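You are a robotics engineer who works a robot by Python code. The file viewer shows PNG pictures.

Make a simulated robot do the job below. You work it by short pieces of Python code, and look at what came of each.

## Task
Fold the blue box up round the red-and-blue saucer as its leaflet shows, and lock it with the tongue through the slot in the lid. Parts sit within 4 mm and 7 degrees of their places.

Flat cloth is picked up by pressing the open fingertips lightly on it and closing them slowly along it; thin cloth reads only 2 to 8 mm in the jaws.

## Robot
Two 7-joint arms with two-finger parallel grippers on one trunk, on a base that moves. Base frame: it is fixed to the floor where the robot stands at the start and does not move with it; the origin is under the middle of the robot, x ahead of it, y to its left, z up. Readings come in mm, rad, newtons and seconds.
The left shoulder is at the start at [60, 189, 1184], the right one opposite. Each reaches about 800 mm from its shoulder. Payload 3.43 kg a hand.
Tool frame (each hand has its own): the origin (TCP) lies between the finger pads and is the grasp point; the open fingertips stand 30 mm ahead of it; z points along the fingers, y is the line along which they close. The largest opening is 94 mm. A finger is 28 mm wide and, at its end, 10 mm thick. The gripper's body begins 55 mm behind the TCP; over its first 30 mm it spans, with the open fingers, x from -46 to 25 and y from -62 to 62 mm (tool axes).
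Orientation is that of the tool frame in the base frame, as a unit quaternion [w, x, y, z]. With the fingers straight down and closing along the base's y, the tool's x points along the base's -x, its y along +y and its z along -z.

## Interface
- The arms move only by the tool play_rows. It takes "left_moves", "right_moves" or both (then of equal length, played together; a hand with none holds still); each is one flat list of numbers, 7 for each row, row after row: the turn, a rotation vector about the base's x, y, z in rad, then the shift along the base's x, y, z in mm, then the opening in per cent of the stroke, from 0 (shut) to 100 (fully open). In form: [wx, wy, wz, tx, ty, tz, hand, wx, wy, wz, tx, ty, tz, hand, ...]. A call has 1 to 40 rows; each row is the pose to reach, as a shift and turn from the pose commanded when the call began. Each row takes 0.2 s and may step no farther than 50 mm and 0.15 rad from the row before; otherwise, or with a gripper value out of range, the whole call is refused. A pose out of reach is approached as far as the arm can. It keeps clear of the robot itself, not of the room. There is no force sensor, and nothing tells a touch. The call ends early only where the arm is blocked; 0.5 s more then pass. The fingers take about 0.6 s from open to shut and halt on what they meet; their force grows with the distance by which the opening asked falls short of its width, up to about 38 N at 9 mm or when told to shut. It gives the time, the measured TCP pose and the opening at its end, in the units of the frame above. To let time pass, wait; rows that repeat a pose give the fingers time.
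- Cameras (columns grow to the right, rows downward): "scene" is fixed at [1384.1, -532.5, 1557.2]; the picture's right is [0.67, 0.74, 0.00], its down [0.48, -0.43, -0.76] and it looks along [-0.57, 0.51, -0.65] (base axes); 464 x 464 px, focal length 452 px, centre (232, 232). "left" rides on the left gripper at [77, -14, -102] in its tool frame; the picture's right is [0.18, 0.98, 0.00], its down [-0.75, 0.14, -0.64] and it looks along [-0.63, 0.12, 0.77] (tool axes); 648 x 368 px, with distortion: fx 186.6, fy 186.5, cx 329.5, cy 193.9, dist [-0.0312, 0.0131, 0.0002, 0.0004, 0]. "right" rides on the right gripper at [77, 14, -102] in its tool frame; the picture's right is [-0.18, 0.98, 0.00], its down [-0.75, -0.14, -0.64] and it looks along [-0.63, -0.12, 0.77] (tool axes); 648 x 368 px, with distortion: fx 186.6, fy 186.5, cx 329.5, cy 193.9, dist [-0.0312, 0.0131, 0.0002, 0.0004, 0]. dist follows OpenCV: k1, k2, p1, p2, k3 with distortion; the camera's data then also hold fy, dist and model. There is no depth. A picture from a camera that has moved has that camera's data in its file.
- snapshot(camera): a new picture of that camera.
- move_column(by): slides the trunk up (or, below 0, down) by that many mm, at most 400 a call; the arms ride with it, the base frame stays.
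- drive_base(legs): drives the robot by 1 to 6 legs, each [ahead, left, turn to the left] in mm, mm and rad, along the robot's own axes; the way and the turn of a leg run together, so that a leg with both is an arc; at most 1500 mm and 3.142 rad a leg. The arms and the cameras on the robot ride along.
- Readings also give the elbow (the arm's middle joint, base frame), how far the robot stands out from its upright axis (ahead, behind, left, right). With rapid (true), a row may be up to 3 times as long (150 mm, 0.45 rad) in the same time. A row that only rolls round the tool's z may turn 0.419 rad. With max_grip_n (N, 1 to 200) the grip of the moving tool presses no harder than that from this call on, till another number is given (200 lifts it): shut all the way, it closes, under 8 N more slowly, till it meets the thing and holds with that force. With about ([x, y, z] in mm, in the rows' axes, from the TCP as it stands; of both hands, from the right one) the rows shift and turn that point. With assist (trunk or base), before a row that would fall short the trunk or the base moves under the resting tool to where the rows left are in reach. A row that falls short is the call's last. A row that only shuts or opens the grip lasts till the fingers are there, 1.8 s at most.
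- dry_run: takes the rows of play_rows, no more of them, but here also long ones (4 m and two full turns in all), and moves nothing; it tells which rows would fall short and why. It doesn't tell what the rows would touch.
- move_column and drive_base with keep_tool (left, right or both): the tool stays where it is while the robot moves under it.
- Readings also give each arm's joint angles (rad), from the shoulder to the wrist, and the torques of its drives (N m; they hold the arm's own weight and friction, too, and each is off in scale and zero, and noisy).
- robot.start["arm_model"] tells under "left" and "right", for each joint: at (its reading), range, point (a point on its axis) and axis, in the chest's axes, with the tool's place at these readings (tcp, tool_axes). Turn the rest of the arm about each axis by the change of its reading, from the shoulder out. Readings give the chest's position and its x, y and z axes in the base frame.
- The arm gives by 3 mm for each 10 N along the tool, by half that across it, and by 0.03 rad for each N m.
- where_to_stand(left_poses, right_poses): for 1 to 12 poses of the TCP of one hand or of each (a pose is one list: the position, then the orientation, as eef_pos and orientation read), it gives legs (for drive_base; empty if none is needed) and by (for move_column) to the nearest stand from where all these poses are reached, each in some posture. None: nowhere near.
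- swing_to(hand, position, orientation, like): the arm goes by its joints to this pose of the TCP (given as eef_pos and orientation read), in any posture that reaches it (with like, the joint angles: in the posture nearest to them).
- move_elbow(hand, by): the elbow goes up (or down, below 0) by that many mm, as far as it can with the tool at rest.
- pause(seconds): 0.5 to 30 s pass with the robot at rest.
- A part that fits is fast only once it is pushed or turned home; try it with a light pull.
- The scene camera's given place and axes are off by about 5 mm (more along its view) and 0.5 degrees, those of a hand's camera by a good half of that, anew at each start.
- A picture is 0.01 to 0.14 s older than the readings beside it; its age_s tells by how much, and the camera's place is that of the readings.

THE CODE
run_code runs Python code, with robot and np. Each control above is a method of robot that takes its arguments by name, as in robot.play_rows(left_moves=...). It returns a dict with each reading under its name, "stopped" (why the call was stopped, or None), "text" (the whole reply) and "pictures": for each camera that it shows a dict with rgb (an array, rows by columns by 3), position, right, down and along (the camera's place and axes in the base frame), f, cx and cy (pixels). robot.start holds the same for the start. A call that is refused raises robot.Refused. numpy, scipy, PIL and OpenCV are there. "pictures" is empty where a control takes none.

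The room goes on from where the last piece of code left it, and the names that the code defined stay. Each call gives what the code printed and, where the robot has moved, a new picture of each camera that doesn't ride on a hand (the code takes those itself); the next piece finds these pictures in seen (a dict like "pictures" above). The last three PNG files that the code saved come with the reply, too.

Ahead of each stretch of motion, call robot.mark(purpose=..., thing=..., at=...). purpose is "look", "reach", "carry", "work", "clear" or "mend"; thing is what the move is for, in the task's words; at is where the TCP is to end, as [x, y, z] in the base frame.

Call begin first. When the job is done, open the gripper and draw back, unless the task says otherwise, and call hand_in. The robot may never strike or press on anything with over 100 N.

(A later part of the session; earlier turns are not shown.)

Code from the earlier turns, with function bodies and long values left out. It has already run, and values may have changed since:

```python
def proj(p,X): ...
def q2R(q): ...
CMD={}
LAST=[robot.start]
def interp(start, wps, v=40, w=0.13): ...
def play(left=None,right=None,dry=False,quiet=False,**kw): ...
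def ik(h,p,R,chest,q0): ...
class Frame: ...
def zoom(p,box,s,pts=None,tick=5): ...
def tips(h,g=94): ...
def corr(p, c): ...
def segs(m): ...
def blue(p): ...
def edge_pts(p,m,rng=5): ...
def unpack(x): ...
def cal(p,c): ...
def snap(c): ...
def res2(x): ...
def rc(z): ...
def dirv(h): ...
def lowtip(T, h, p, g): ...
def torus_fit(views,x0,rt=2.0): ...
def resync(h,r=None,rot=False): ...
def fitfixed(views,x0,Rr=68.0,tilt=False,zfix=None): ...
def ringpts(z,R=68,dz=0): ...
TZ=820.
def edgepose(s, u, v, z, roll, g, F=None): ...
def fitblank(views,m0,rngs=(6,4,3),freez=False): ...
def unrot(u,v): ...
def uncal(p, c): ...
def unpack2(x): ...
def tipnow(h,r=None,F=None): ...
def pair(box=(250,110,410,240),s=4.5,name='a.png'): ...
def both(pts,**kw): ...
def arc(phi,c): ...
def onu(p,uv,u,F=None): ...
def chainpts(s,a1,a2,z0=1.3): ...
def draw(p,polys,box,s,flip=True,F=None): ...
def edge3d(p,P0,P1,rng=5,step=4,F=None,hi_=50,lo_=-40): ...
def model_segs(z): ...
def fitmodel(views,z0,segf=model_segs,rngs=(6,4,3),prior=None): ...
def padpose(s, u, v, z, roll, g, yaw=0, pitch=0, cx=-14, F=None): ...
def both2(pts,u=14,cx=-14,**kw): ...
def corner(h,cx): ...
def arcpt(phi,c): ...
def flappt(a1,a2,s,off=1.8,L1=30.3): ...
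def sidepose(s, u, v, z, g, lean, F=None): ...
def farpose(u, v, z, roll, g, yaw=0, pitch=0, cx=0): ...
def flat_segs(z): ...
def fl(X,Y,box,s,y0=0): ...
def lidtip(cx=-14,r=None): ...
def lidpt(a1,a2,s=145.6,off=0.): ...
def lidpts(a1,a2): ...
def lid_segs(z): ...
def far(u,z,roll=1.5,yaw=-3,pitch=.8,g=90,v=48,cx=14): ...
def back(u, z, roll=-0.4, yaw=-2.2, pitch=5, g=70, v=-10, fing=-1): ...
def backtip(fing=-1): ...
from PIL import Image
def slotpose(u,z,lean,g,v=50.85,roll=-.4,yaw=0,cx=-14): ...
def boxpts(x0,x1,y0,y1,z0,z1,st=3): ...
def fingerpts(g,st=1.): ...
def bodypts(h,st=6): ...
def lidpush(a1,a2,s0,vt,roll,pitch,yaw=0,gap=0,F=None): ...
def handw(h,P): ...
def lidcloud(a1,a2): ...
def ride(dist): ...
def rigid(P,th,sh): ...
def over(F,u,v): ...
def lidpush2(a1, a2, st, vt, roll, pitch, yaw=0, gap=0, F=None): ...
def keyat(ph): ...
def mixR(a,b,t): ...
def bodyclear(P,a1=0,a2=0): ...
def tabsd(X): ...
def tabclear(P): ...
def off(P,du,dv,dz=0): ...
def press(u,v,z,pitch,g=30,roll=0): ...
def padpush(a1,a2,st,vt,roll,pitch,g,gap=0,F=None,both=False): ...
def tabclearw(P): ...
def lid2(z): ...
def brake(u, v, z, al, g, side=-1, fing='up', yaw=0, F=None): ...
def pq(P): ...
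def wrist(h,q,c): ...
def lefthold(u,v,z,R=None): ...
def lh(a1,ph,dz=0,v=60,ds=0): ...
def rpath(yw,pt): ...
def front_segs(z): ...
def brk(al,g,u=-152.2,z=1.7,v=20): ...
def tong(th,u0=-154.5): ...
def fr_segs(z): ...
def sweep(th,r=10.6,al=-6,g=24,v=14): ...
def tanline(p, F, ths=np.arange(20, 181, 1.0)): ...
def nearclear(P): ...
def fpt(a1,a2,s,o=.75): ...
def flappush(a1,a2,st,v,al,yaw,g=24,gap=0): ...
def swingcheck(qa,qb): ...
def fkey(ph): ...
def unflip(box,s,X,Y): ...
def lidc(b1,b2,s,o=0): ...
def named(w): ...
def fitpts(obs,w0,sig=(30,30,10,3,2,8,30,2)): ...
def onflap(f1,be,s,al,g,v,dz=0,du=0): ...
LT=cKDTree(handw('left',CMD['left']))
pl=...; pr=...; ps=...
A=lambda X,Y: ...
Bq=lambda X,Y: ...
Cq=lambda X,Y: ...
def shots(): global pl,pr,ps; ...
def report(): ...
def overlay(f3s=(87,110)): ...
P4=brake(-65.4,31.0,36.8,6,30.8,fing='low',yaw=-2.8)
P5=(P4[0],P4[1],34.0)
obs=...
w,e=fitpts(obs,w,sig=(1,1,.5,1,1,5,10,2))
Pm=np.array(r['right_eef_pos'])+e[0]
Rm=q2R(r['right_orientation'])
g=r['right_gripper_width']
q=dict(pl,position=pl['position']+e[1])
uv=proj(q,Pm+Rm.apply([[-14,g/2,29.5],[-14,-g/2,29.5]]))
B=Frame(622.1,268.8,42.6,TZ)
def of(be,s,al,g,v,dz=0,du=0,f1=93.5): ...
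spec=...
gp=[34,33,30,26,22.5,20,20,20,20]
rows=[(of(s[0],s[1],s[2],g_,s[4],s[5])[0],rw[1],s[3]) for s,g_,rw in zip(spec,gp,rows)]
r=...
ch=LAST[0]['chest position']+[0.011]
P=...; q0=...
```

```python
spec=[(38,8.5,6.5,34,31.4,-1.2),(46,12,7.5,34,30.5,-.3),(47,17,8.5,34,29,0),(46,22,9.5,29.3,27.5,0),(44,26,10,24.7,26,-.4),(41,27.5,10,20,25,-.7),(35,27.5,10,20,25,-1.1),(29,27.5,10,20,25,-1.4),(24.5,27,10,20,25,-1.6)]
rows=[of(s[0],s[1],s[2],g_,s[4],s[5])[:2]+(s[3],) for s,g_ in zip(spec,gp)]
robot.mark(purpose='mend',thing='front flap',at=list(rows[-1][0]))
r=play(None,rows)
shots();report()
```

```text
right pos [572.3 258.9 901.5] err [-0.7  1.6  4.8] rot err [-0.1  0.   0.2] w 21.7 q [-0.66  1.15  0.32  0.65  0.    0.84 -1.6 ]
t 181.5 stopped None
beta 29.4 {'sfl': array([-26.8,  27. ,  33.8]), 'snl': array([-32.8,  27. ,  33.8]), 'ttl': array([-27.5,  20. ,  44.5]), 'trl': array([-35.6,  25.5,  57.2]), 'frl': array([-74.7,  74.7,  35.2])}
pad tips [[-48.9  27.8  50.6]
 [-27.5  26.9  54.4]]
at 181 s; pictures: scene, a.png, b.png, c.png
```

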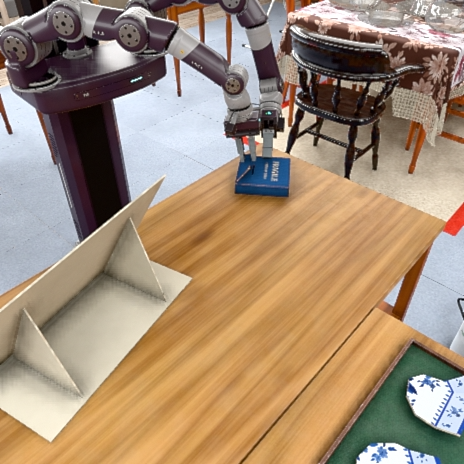

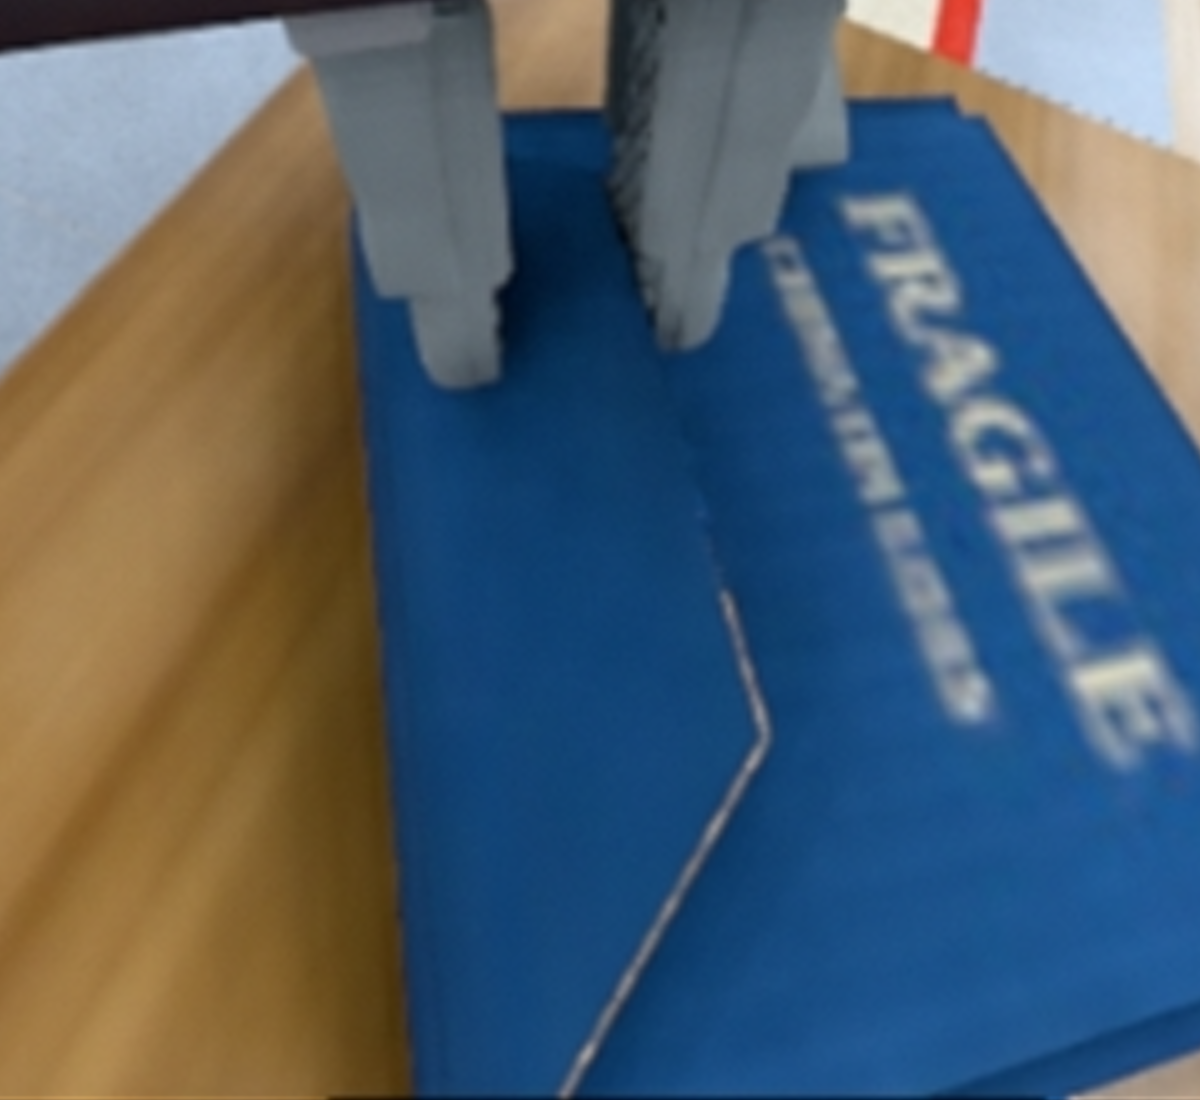

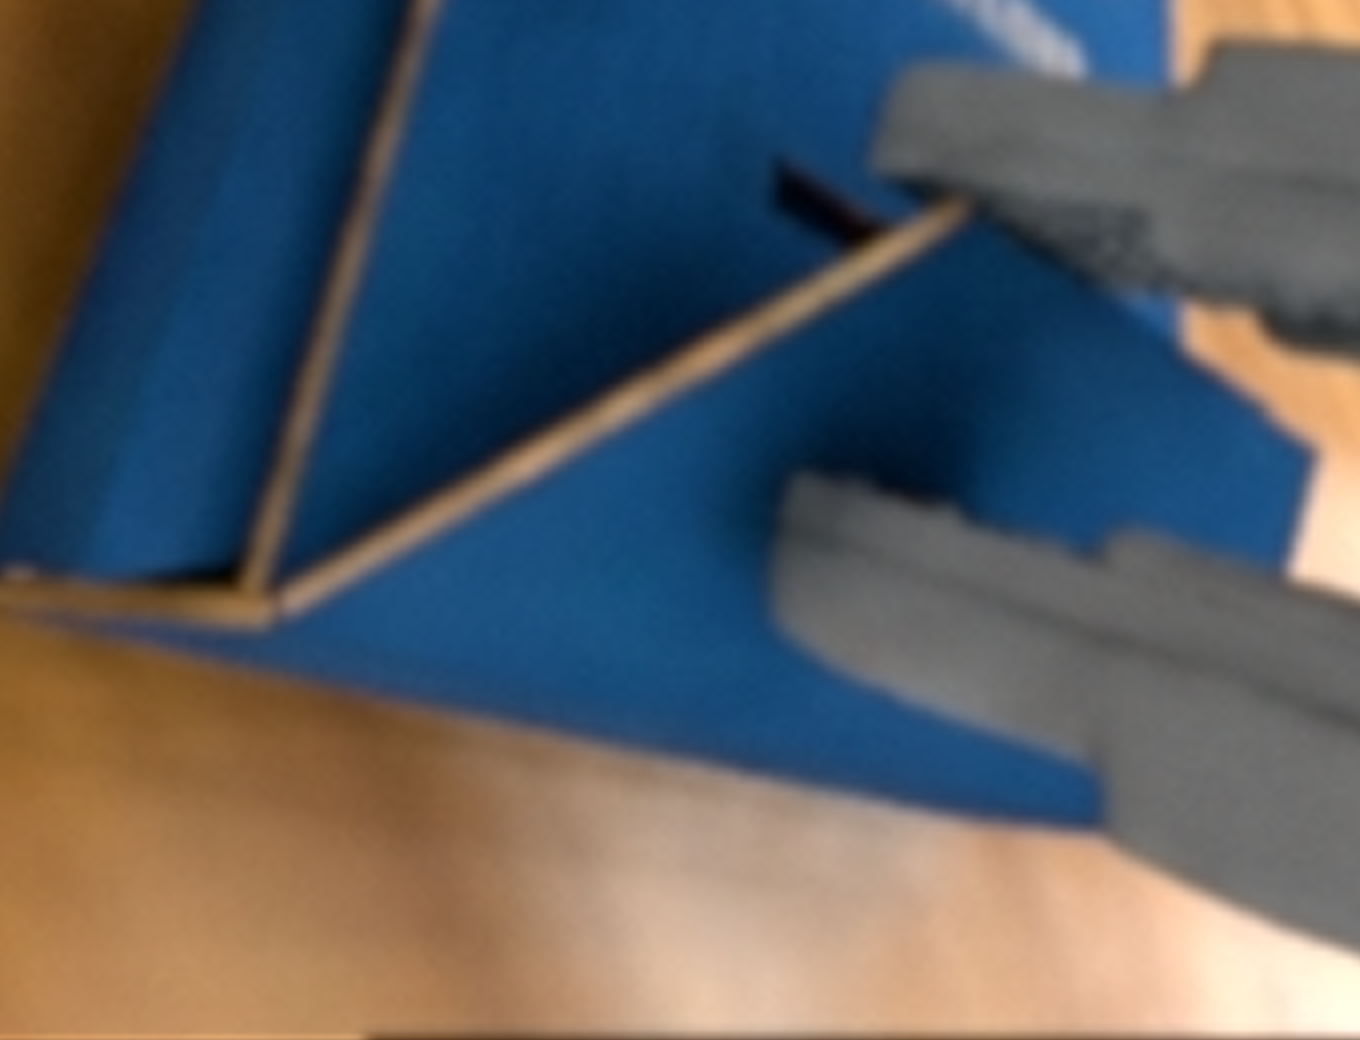

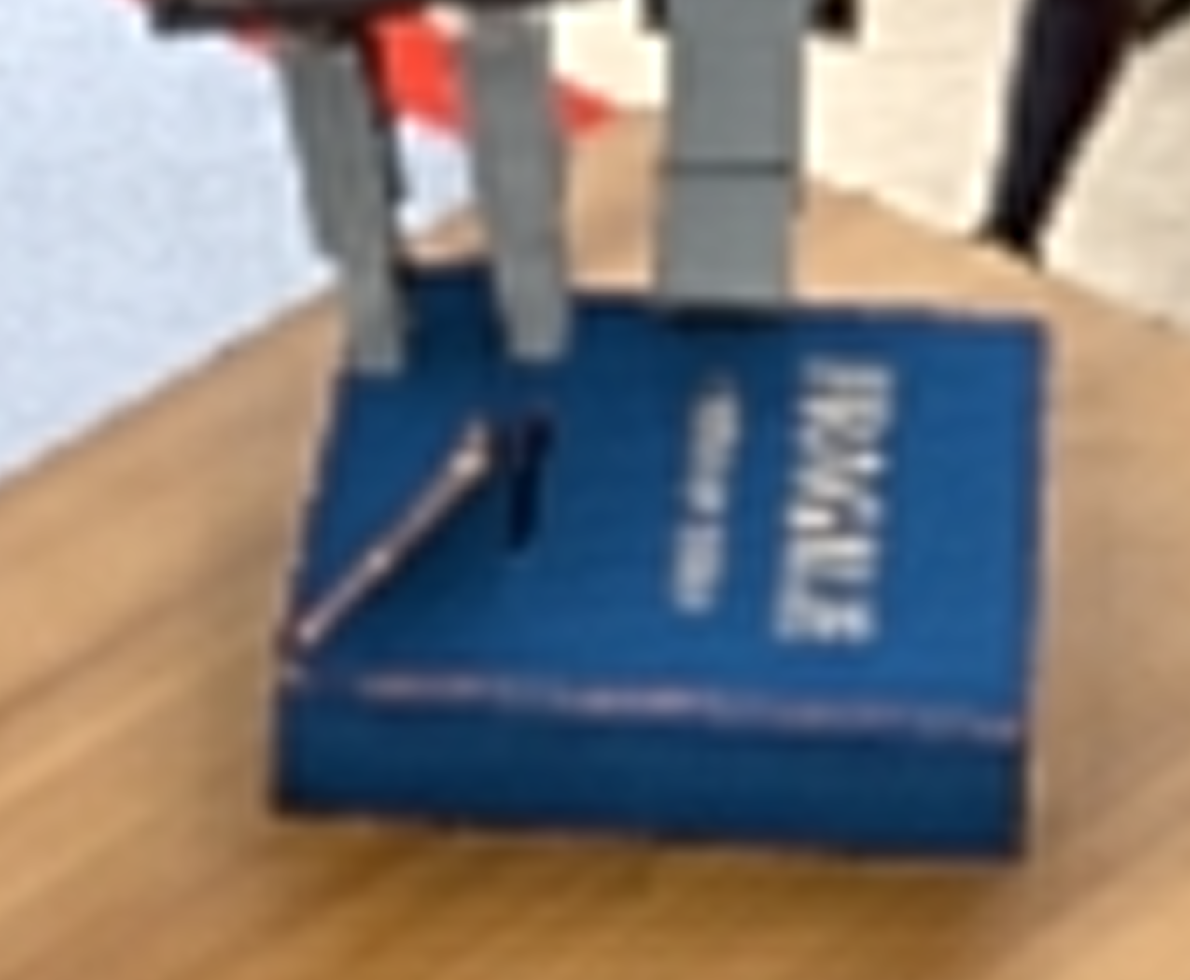

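```python
obs=[(pr,{'fcr':A(768,738),'lfl':A(955,97)}),(pl,{'fcl':Bq(968,205),'frl':Bq(272,615),'lnl':Bq(252,592),'sfl':Bq(780,148),'snl':Bq(772,207),'fcr':Bq(1314,452)}),(ps,{'fcr':Cq(484,452),'frr':Cq(293,655),'bfr':Cq(270,810),'bbr':Cq(1025,858),'lfl':Cq(1045,318)})]
w,e=fitpts(obs,w,sig=(10,10,5,3,1,8,15,2));report()
r=LAST[0];print(r['right_joint torques'],r['left_joint torques'],r['left_eef_pos'])
overlay((87,105))
Image.fromarray(zoom(pr,(100,0,560,368),2.5,None,0)[::-1,::-1].copy()).save('a.png') if False else None
```

```text
[628.8 272.4  41.4  91.9  88.1  94.4  45.9  87. ] [-0.3  1.2 -0.4  0.1 -0.3  0.4  0.2 -0.7 -0.8]
[ 0.5  0.6 -4.2 -2.1  0.1 -0.1 -0.1 -0.1 -0.6 -1.   0.6  0.4  0.6  0.
 -0.6  2.  -0.4  0.2 -0.7  0.8 -0.   0.1  0.4  0.1  0.4 -0.2]
beta 39.6 {'sfl': array([-26.7,  27. ,  33.9]), 'snl': array([-32.7,  27. ,  33.9]), 'ttl': array([-27.5,  20. ,  52.6]), 'trl': array([-37.7,  25.5,  63.7]), 'frl': array([-72.3,  74.7,  35.1])}
pad tips [[-56.4  28.4  50.2]
 [-35.   27.9  53.9]]
[0.75, -13.22, -7.03, -3.41, 0.04, -0.45, 0.12] [0.21, -19.46, -5.5, -2.23, 0.08, -0.84, 0.04] [580.6, 336.0, 880.2]
at 181 s; pictures: b.png, c.png
```

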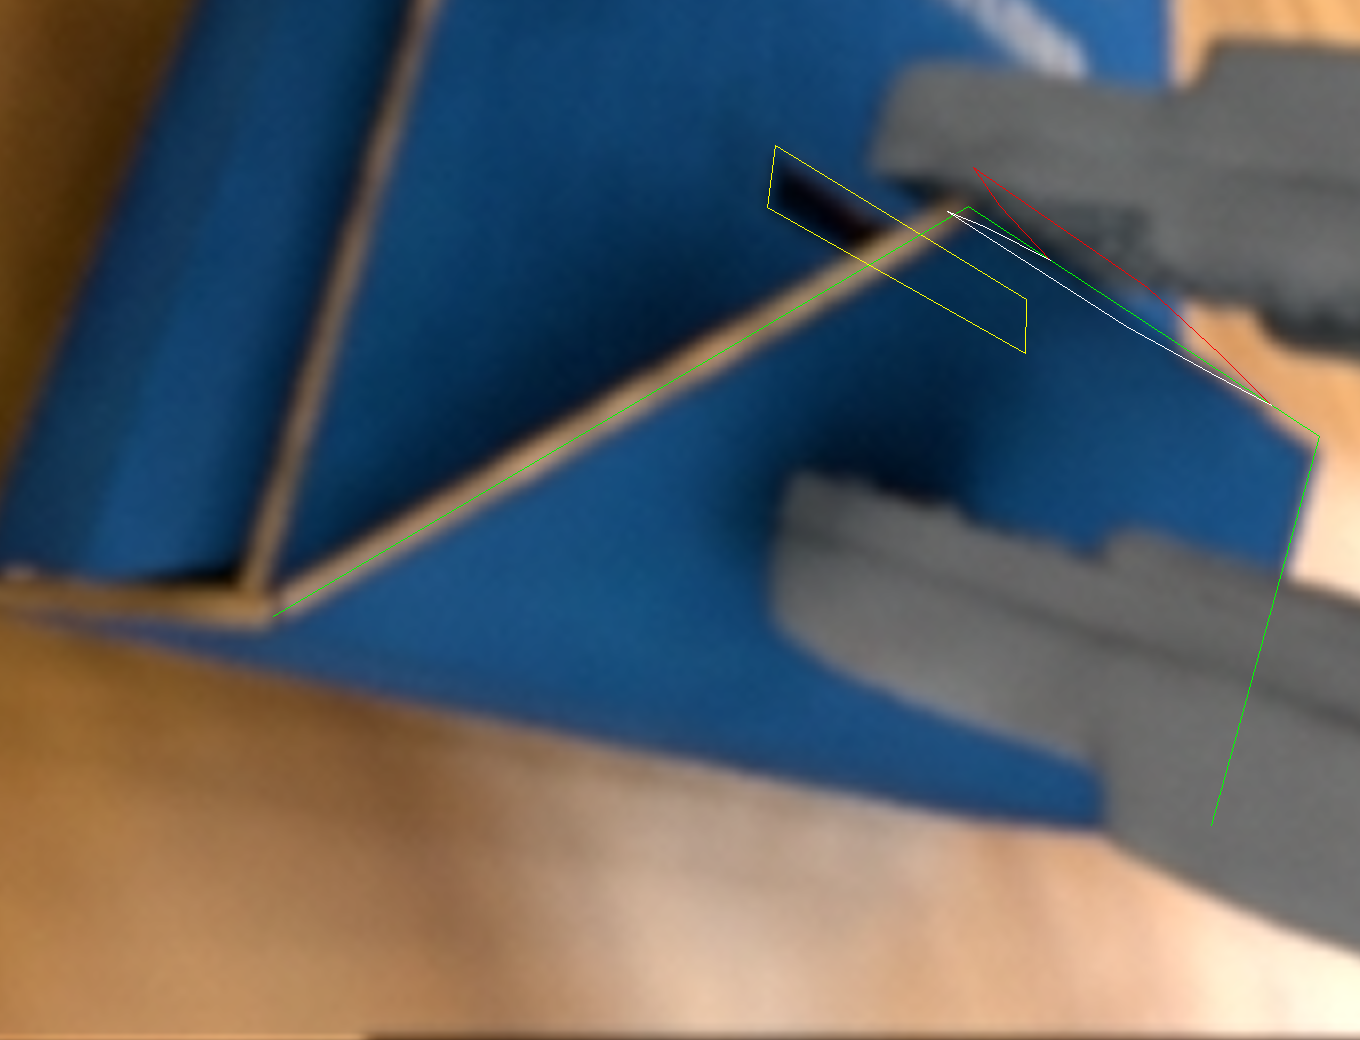

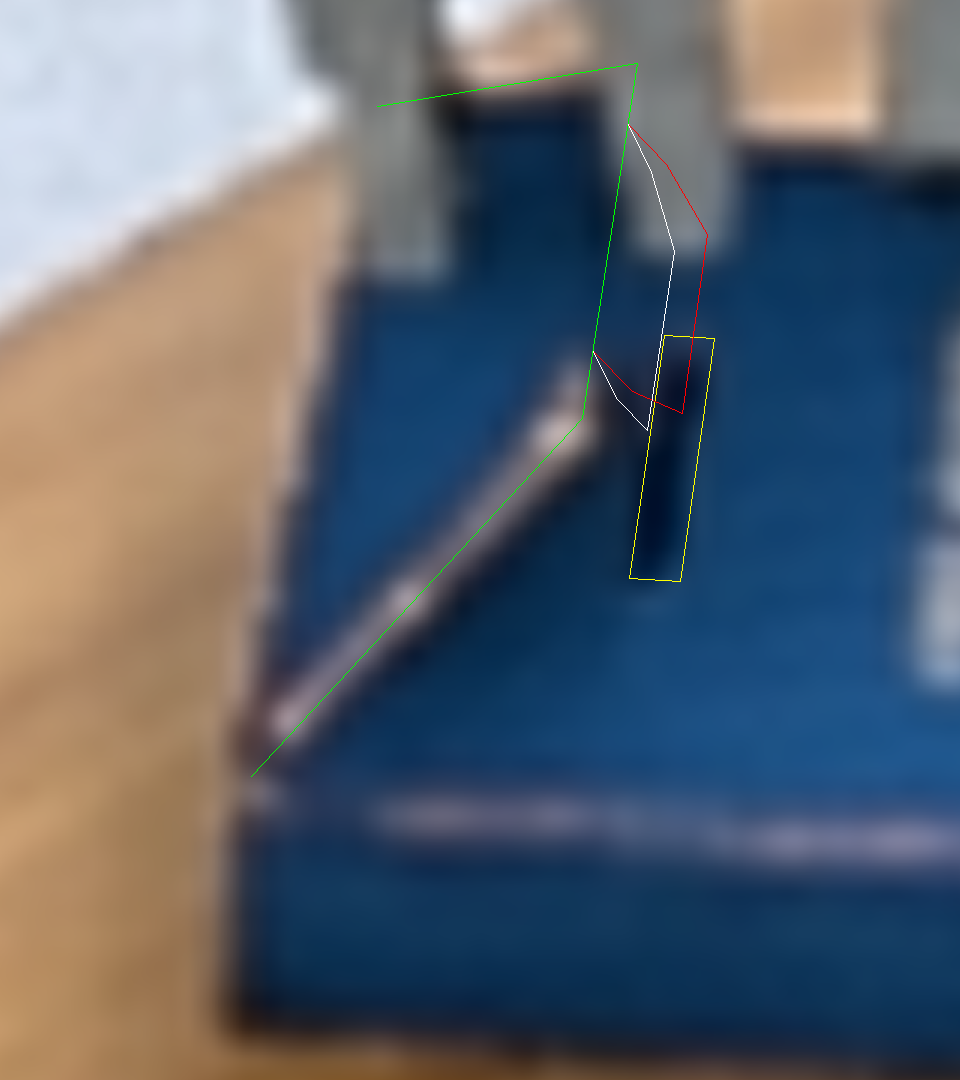

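```python
B=Frame(628.8,272.4,41.4,TZ);YW=-1.6
def of(be,s,al,g,v,dz=0,du=0,f1=94.4):
    u,z=fpt(f1,180-be-f1,s);return brake(u+du,v,z+dz+.5,al,g,fing='low',yaw=YW)
P=CMD['right'];print(B.l(P[0]).round(1),B.l(P[0]+P[1].apply([[0,10,29.5],[0,-10,29.5]])).round(1))
spec=[(39,22,10,23.5,20,-3.6),(37,22,10.5,26.5,26.5,-2.8),(32.5,21.8,11,26.5,26.5,-2.2),(27.5,21.6,11.5,26.5,26.5,-2),(23.5,21.4,12,26.5,26.5,-2)]
rows=[of(b,s,a,g_,26,dz,-.3)[:2]+(gc,) for b,s,a,g_,gc,dz in spec]
for P in rows:
    print(B.l(P[0]).round(1),B.l(P[0]+P[1].apply([[0,P[2]/2,29.5],[0,-P[2]/2,29.5]])).round(1).ravel(),round(LT.query(handw('right',P))[0].min(),1))
for al in (6,4.5,3):
    r=play(None,rows+[of(21,21.4,12,23.5,26,-2,-3),of(13.5,21.4,al,23.5,26,-2,-5)],dry=True)
r=play(None,rows,dry=True)
if 'every row' in r['text']:
    robot.mark(purpose='work',thing='front flap',at=list(rows[-1][0]))
    r=play(None,rows)
    shots();report()
```

```text
[-51.8  25.6  76.7] [[-56.5  25.7  45.9]
 [-36.9  25.2  49.4]]
[-49.6  25.8  77.5] [-54.3  26.   46.7 -34.6  25.4  50.2] 15.9
[-47.9  25.8  78.1] [-55.5  26.   46.6 -29.5  25.3  51.5] 14.4
[-47.3  25.8  77.2] [-54.7  26.   45.7 -28.7  25.3  50.8] 13.7
[-46.7  25.8  75.8] [-53.8  26.   44.2 -27.9  25.3  49.5] 12.9
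[-46.5  25.8  74.4] [-53.3  26.   42.8 -27.4  25.3  48.3] 12.5
every row is in reach
every row is in reach
right hand would fall short: row 7 (row 7: joint 6 at its end (1 is at the shoulder); short by 2.0 mm and 0.052 rad; no clear posture reaches the last pose from here; it does with the base 100.0 mm ahead and 0.0 to the left; it does with the tool turned by [0.175, -0.209, 0.0] rad about the base axes; with assist the robot looks for a place from which the rows are in reach)
every row is in reach
right pos [576.6 261.  896.3] err [-0.3 -0.   1.9] rot err [0. 0. 0.] w 26.9 q [-0.66  1.14  0.34  0.66  0.    0.79 -1.6 ]
t 182.9 stopped None
beta 39.6 {'sfl': array([-26.7,  27. ,  33.9]), 'snl': array([-32.7,  27. ,  33.9]), 'ttl': array([-27.5,  20. ,  52.6]), 'trl': array([-37.7,  25.5,  63.7]), 'frl': array([-72.3,  74.7,  35.1])}
pad tips [[-53.2  27.2  44.3]
 [-26.9  26.5  49.9]]
at 183 s; pictures: scene, a.png, b.png, c.png
```

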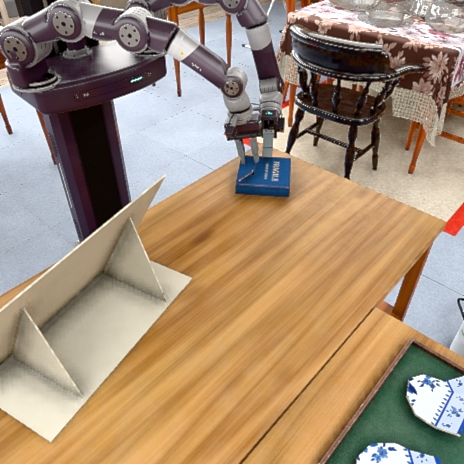

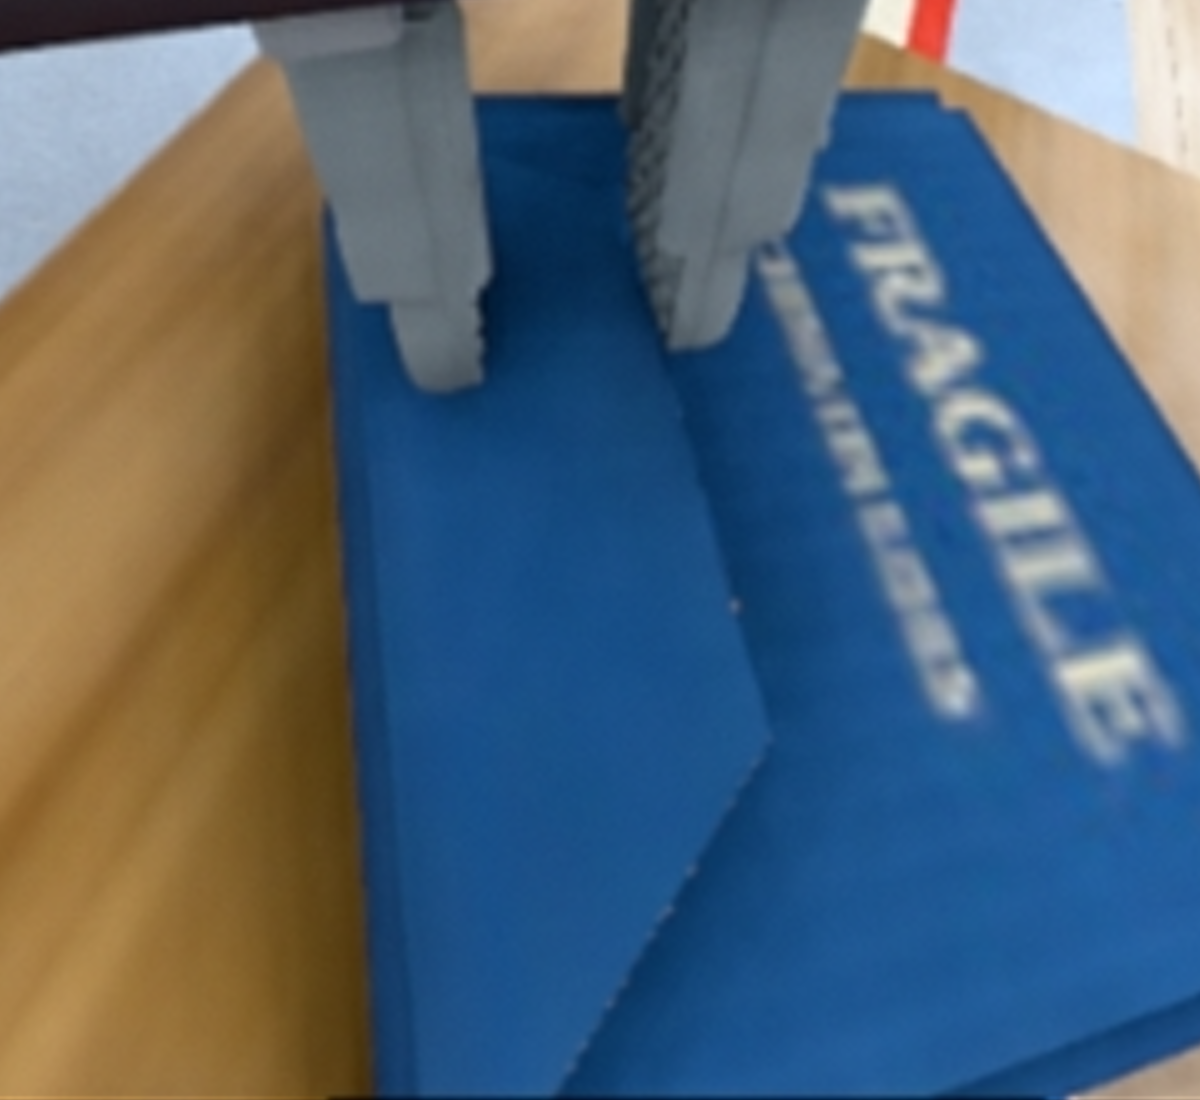

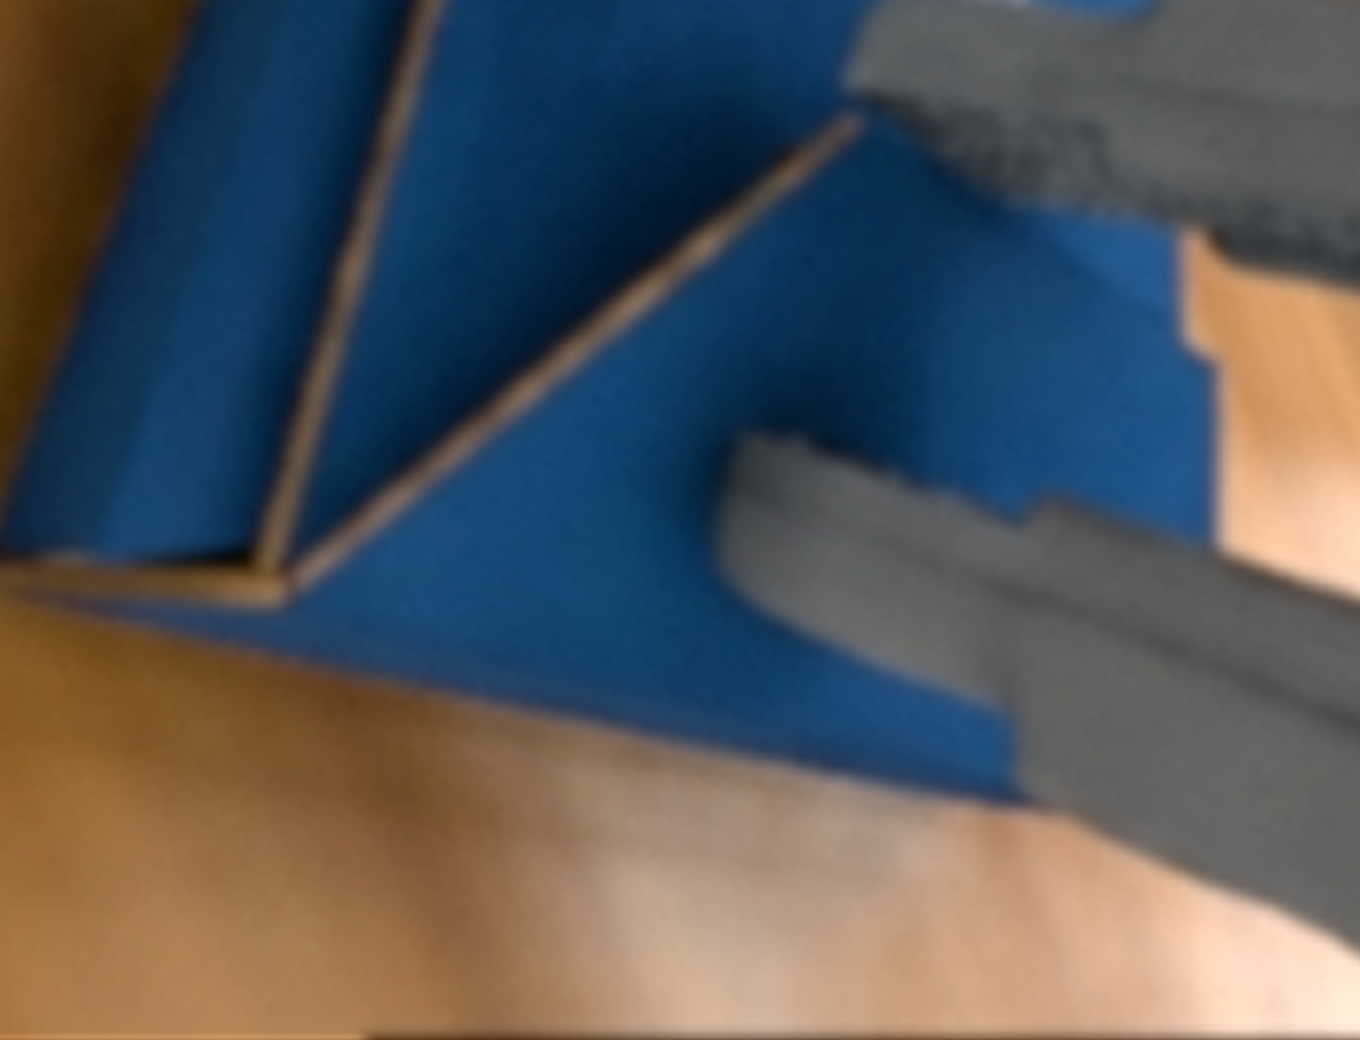

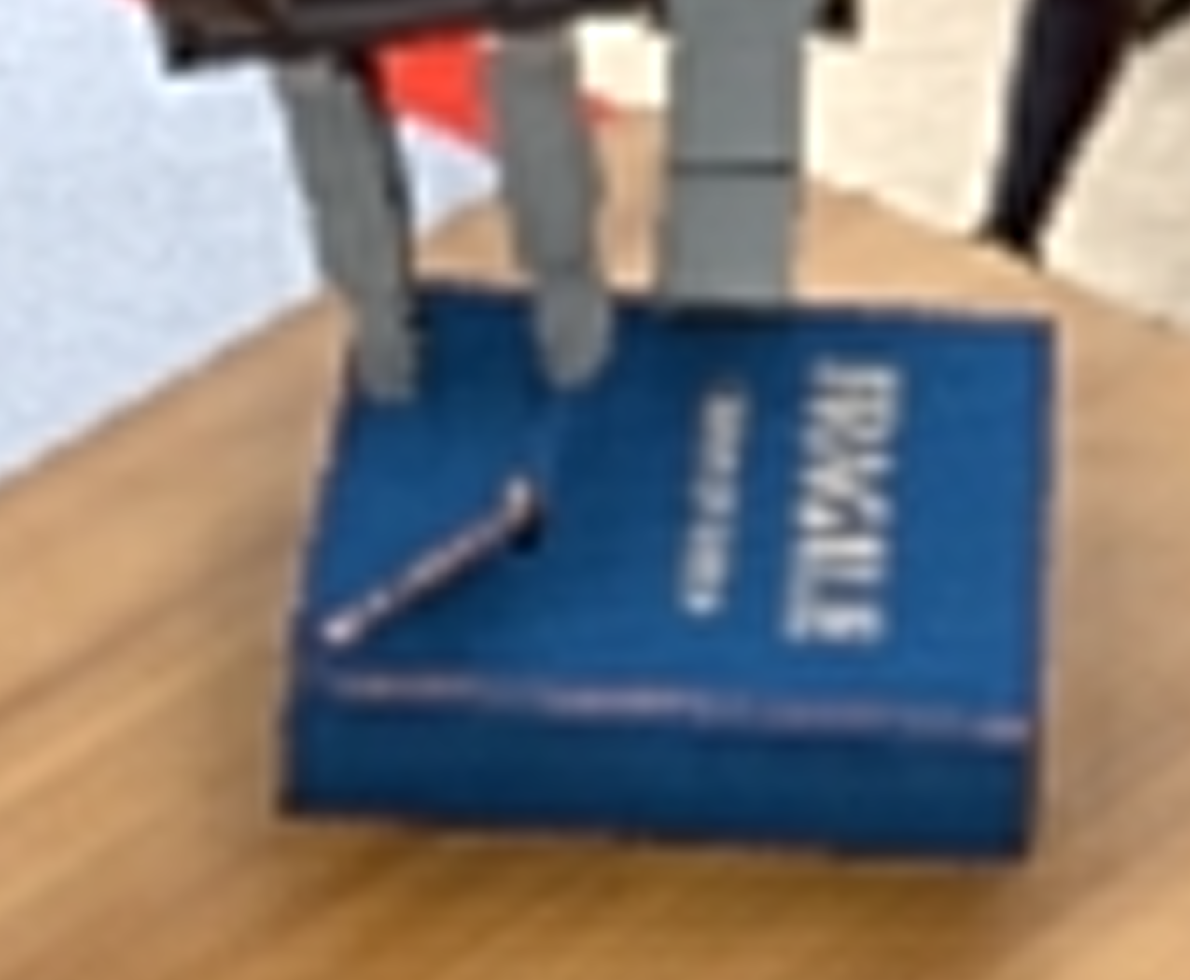

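```python
obs=[(pr,{'fcr':A(770,738)}),(pl,{'fcl':Bq(862,118),'frl':Bq(287,592),'lnl':Bq(264,568),'fcr':Bq(1216,362)}),(ps,{'fcr':Cq(522,505),'bfr':Cq(280,812),'bbr':Cq(1030,858),'lfl':Cq(1055,320)})]
w,e=fitpts(obs,w,sig=(3,3,2,2,.7,5,15,2));report()
r=LAST[0];Pm=np.array(r['right_eef_pos'])+e[0];Rm=q2R(r['right_orientation']);g=r['right_gripper_width']
q=dict(pl,position=pl['position']+e[1])
uv=proj(q,Pm+Rm.apply([[-14,g/2,29.5],[-14,-g/2,29.5]]));print((np.array([420,130])-uv)*8)
print(pr['position']+e[0], B.l(pl['position']))
overlay((87,100))
```

```text
[630.8 272.9  41.1  92.1  88.3  93.7  63.9  87. ] [-0.8  0.5 -0.   0.2 -0.   0.5  0.3 -0.5 -0.8]
[ 0.1  0.2  0.  -0.   0.   0.  -0.  -0.1 -0.2  0.3 -0.4  0.3 -0.5  0.1
  0.5  0.5  0.2 -0. ]
beta 22.4 {'sfl': array([-26.8,  27. ,  33.3]), 'snl': array([-32.8,  27. ,  33.2]), 'ttl': array([-24.8,  20. ,  38.6]), 'trl': array([-31.2,  25.5,  52.2]), 'frl': array([-72.7,  74.7,  35.1])}
pad tips [[-55.9  27.7  44.6]
 [-29.6  27.1  50.2]]
[[742.365 423.829]
 [839.598  94.819]]
[598.622 180.526 991.648] [-74.433 152.321 127.573]
at 183 s; pictures: b.png, c.png
```

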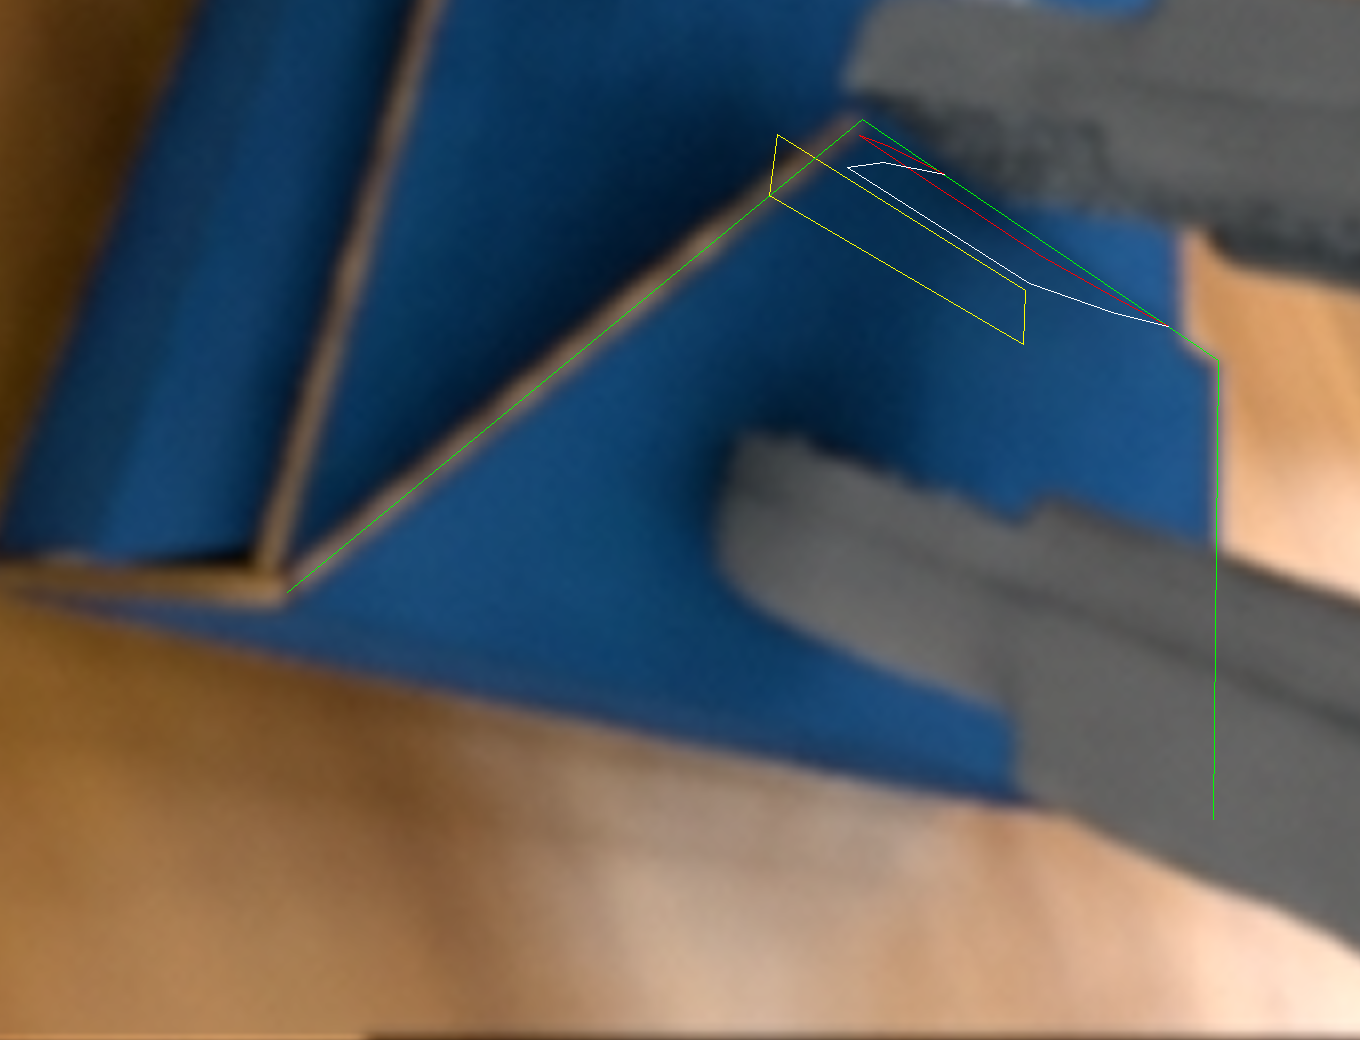

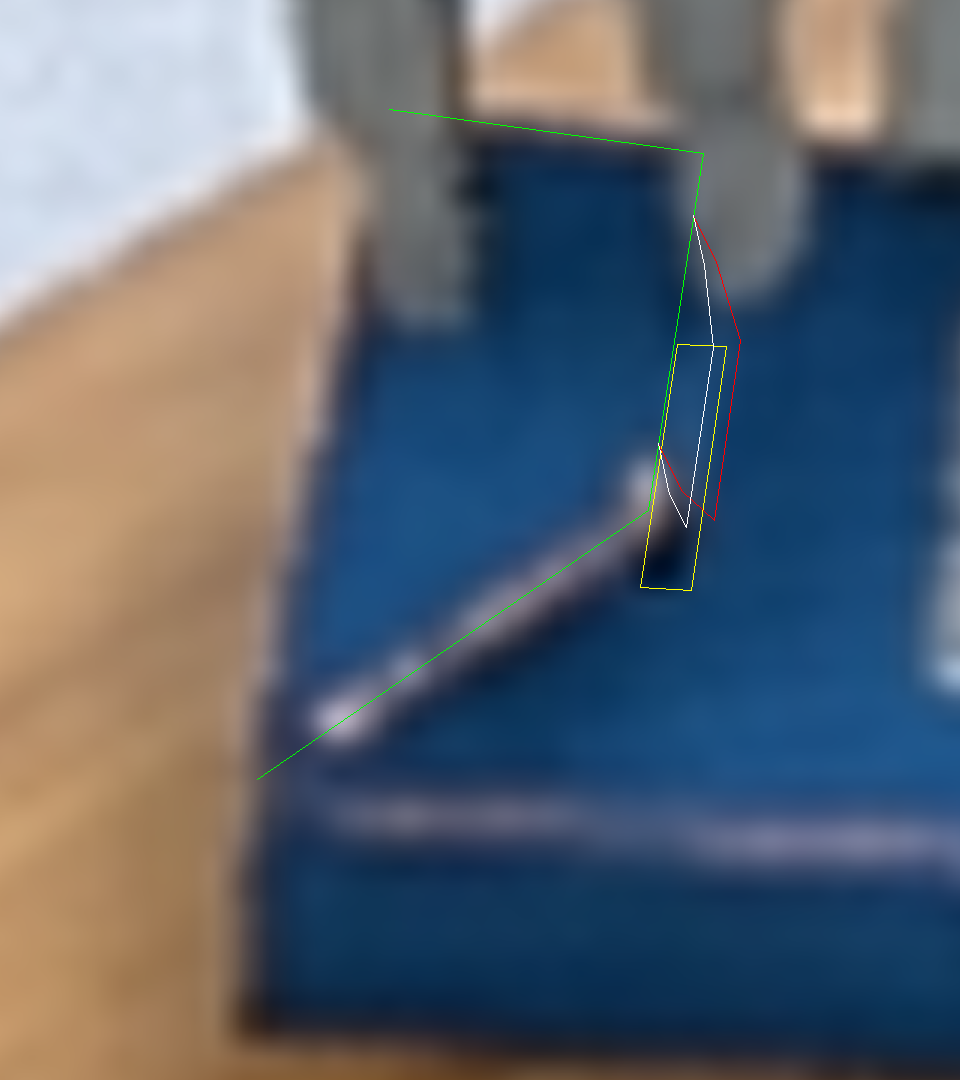

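```python
B=Frame(630.8,272.9,41.1,TZ);YW=-1.3
P=CMD['right'];T=B.l(P[0]+P[1].apply([0,13.25,29.5]));print(T)
P6=brake(T[0]-4.2,T[1],T[2]-.3,11,26.5,fing='low',yaw=YW)
rows=interp(CMD['right'],[P6+(1.5,.03)])
robot.mark(purpose='work',thing='tongue',at=list(P6[0]))
r=play(None,rows)
shots();report()
```

```text
[-55.291  26.658  42.819]
right pos [576.5 259.7 895.9] err [2.4 1.1 1.9] rot err [ 0.1 -0.1  0. ] w 26.7 q [-0.66  1.15  0.33  0.66  0.01  0.8  -1.6 ]
t 183.9 stopped None
beta 22.4 {'sfl': array([-26.8,  27. ,  33.3]), 'snl': array([-32.8,  27. ,  33.2]), 'ttl': array([-24.8,  20. ,  38.6]), 'trl': array([-31.2,  25.5,  52.2]), 'frl': array([-72.7,  74.7,  35.1])}
pad tips [[-57.2  26.7  44.3]
 [-31.   26.2  49.5]]
at 184 s; pictures: scene, a.png, b.png, c.png
```

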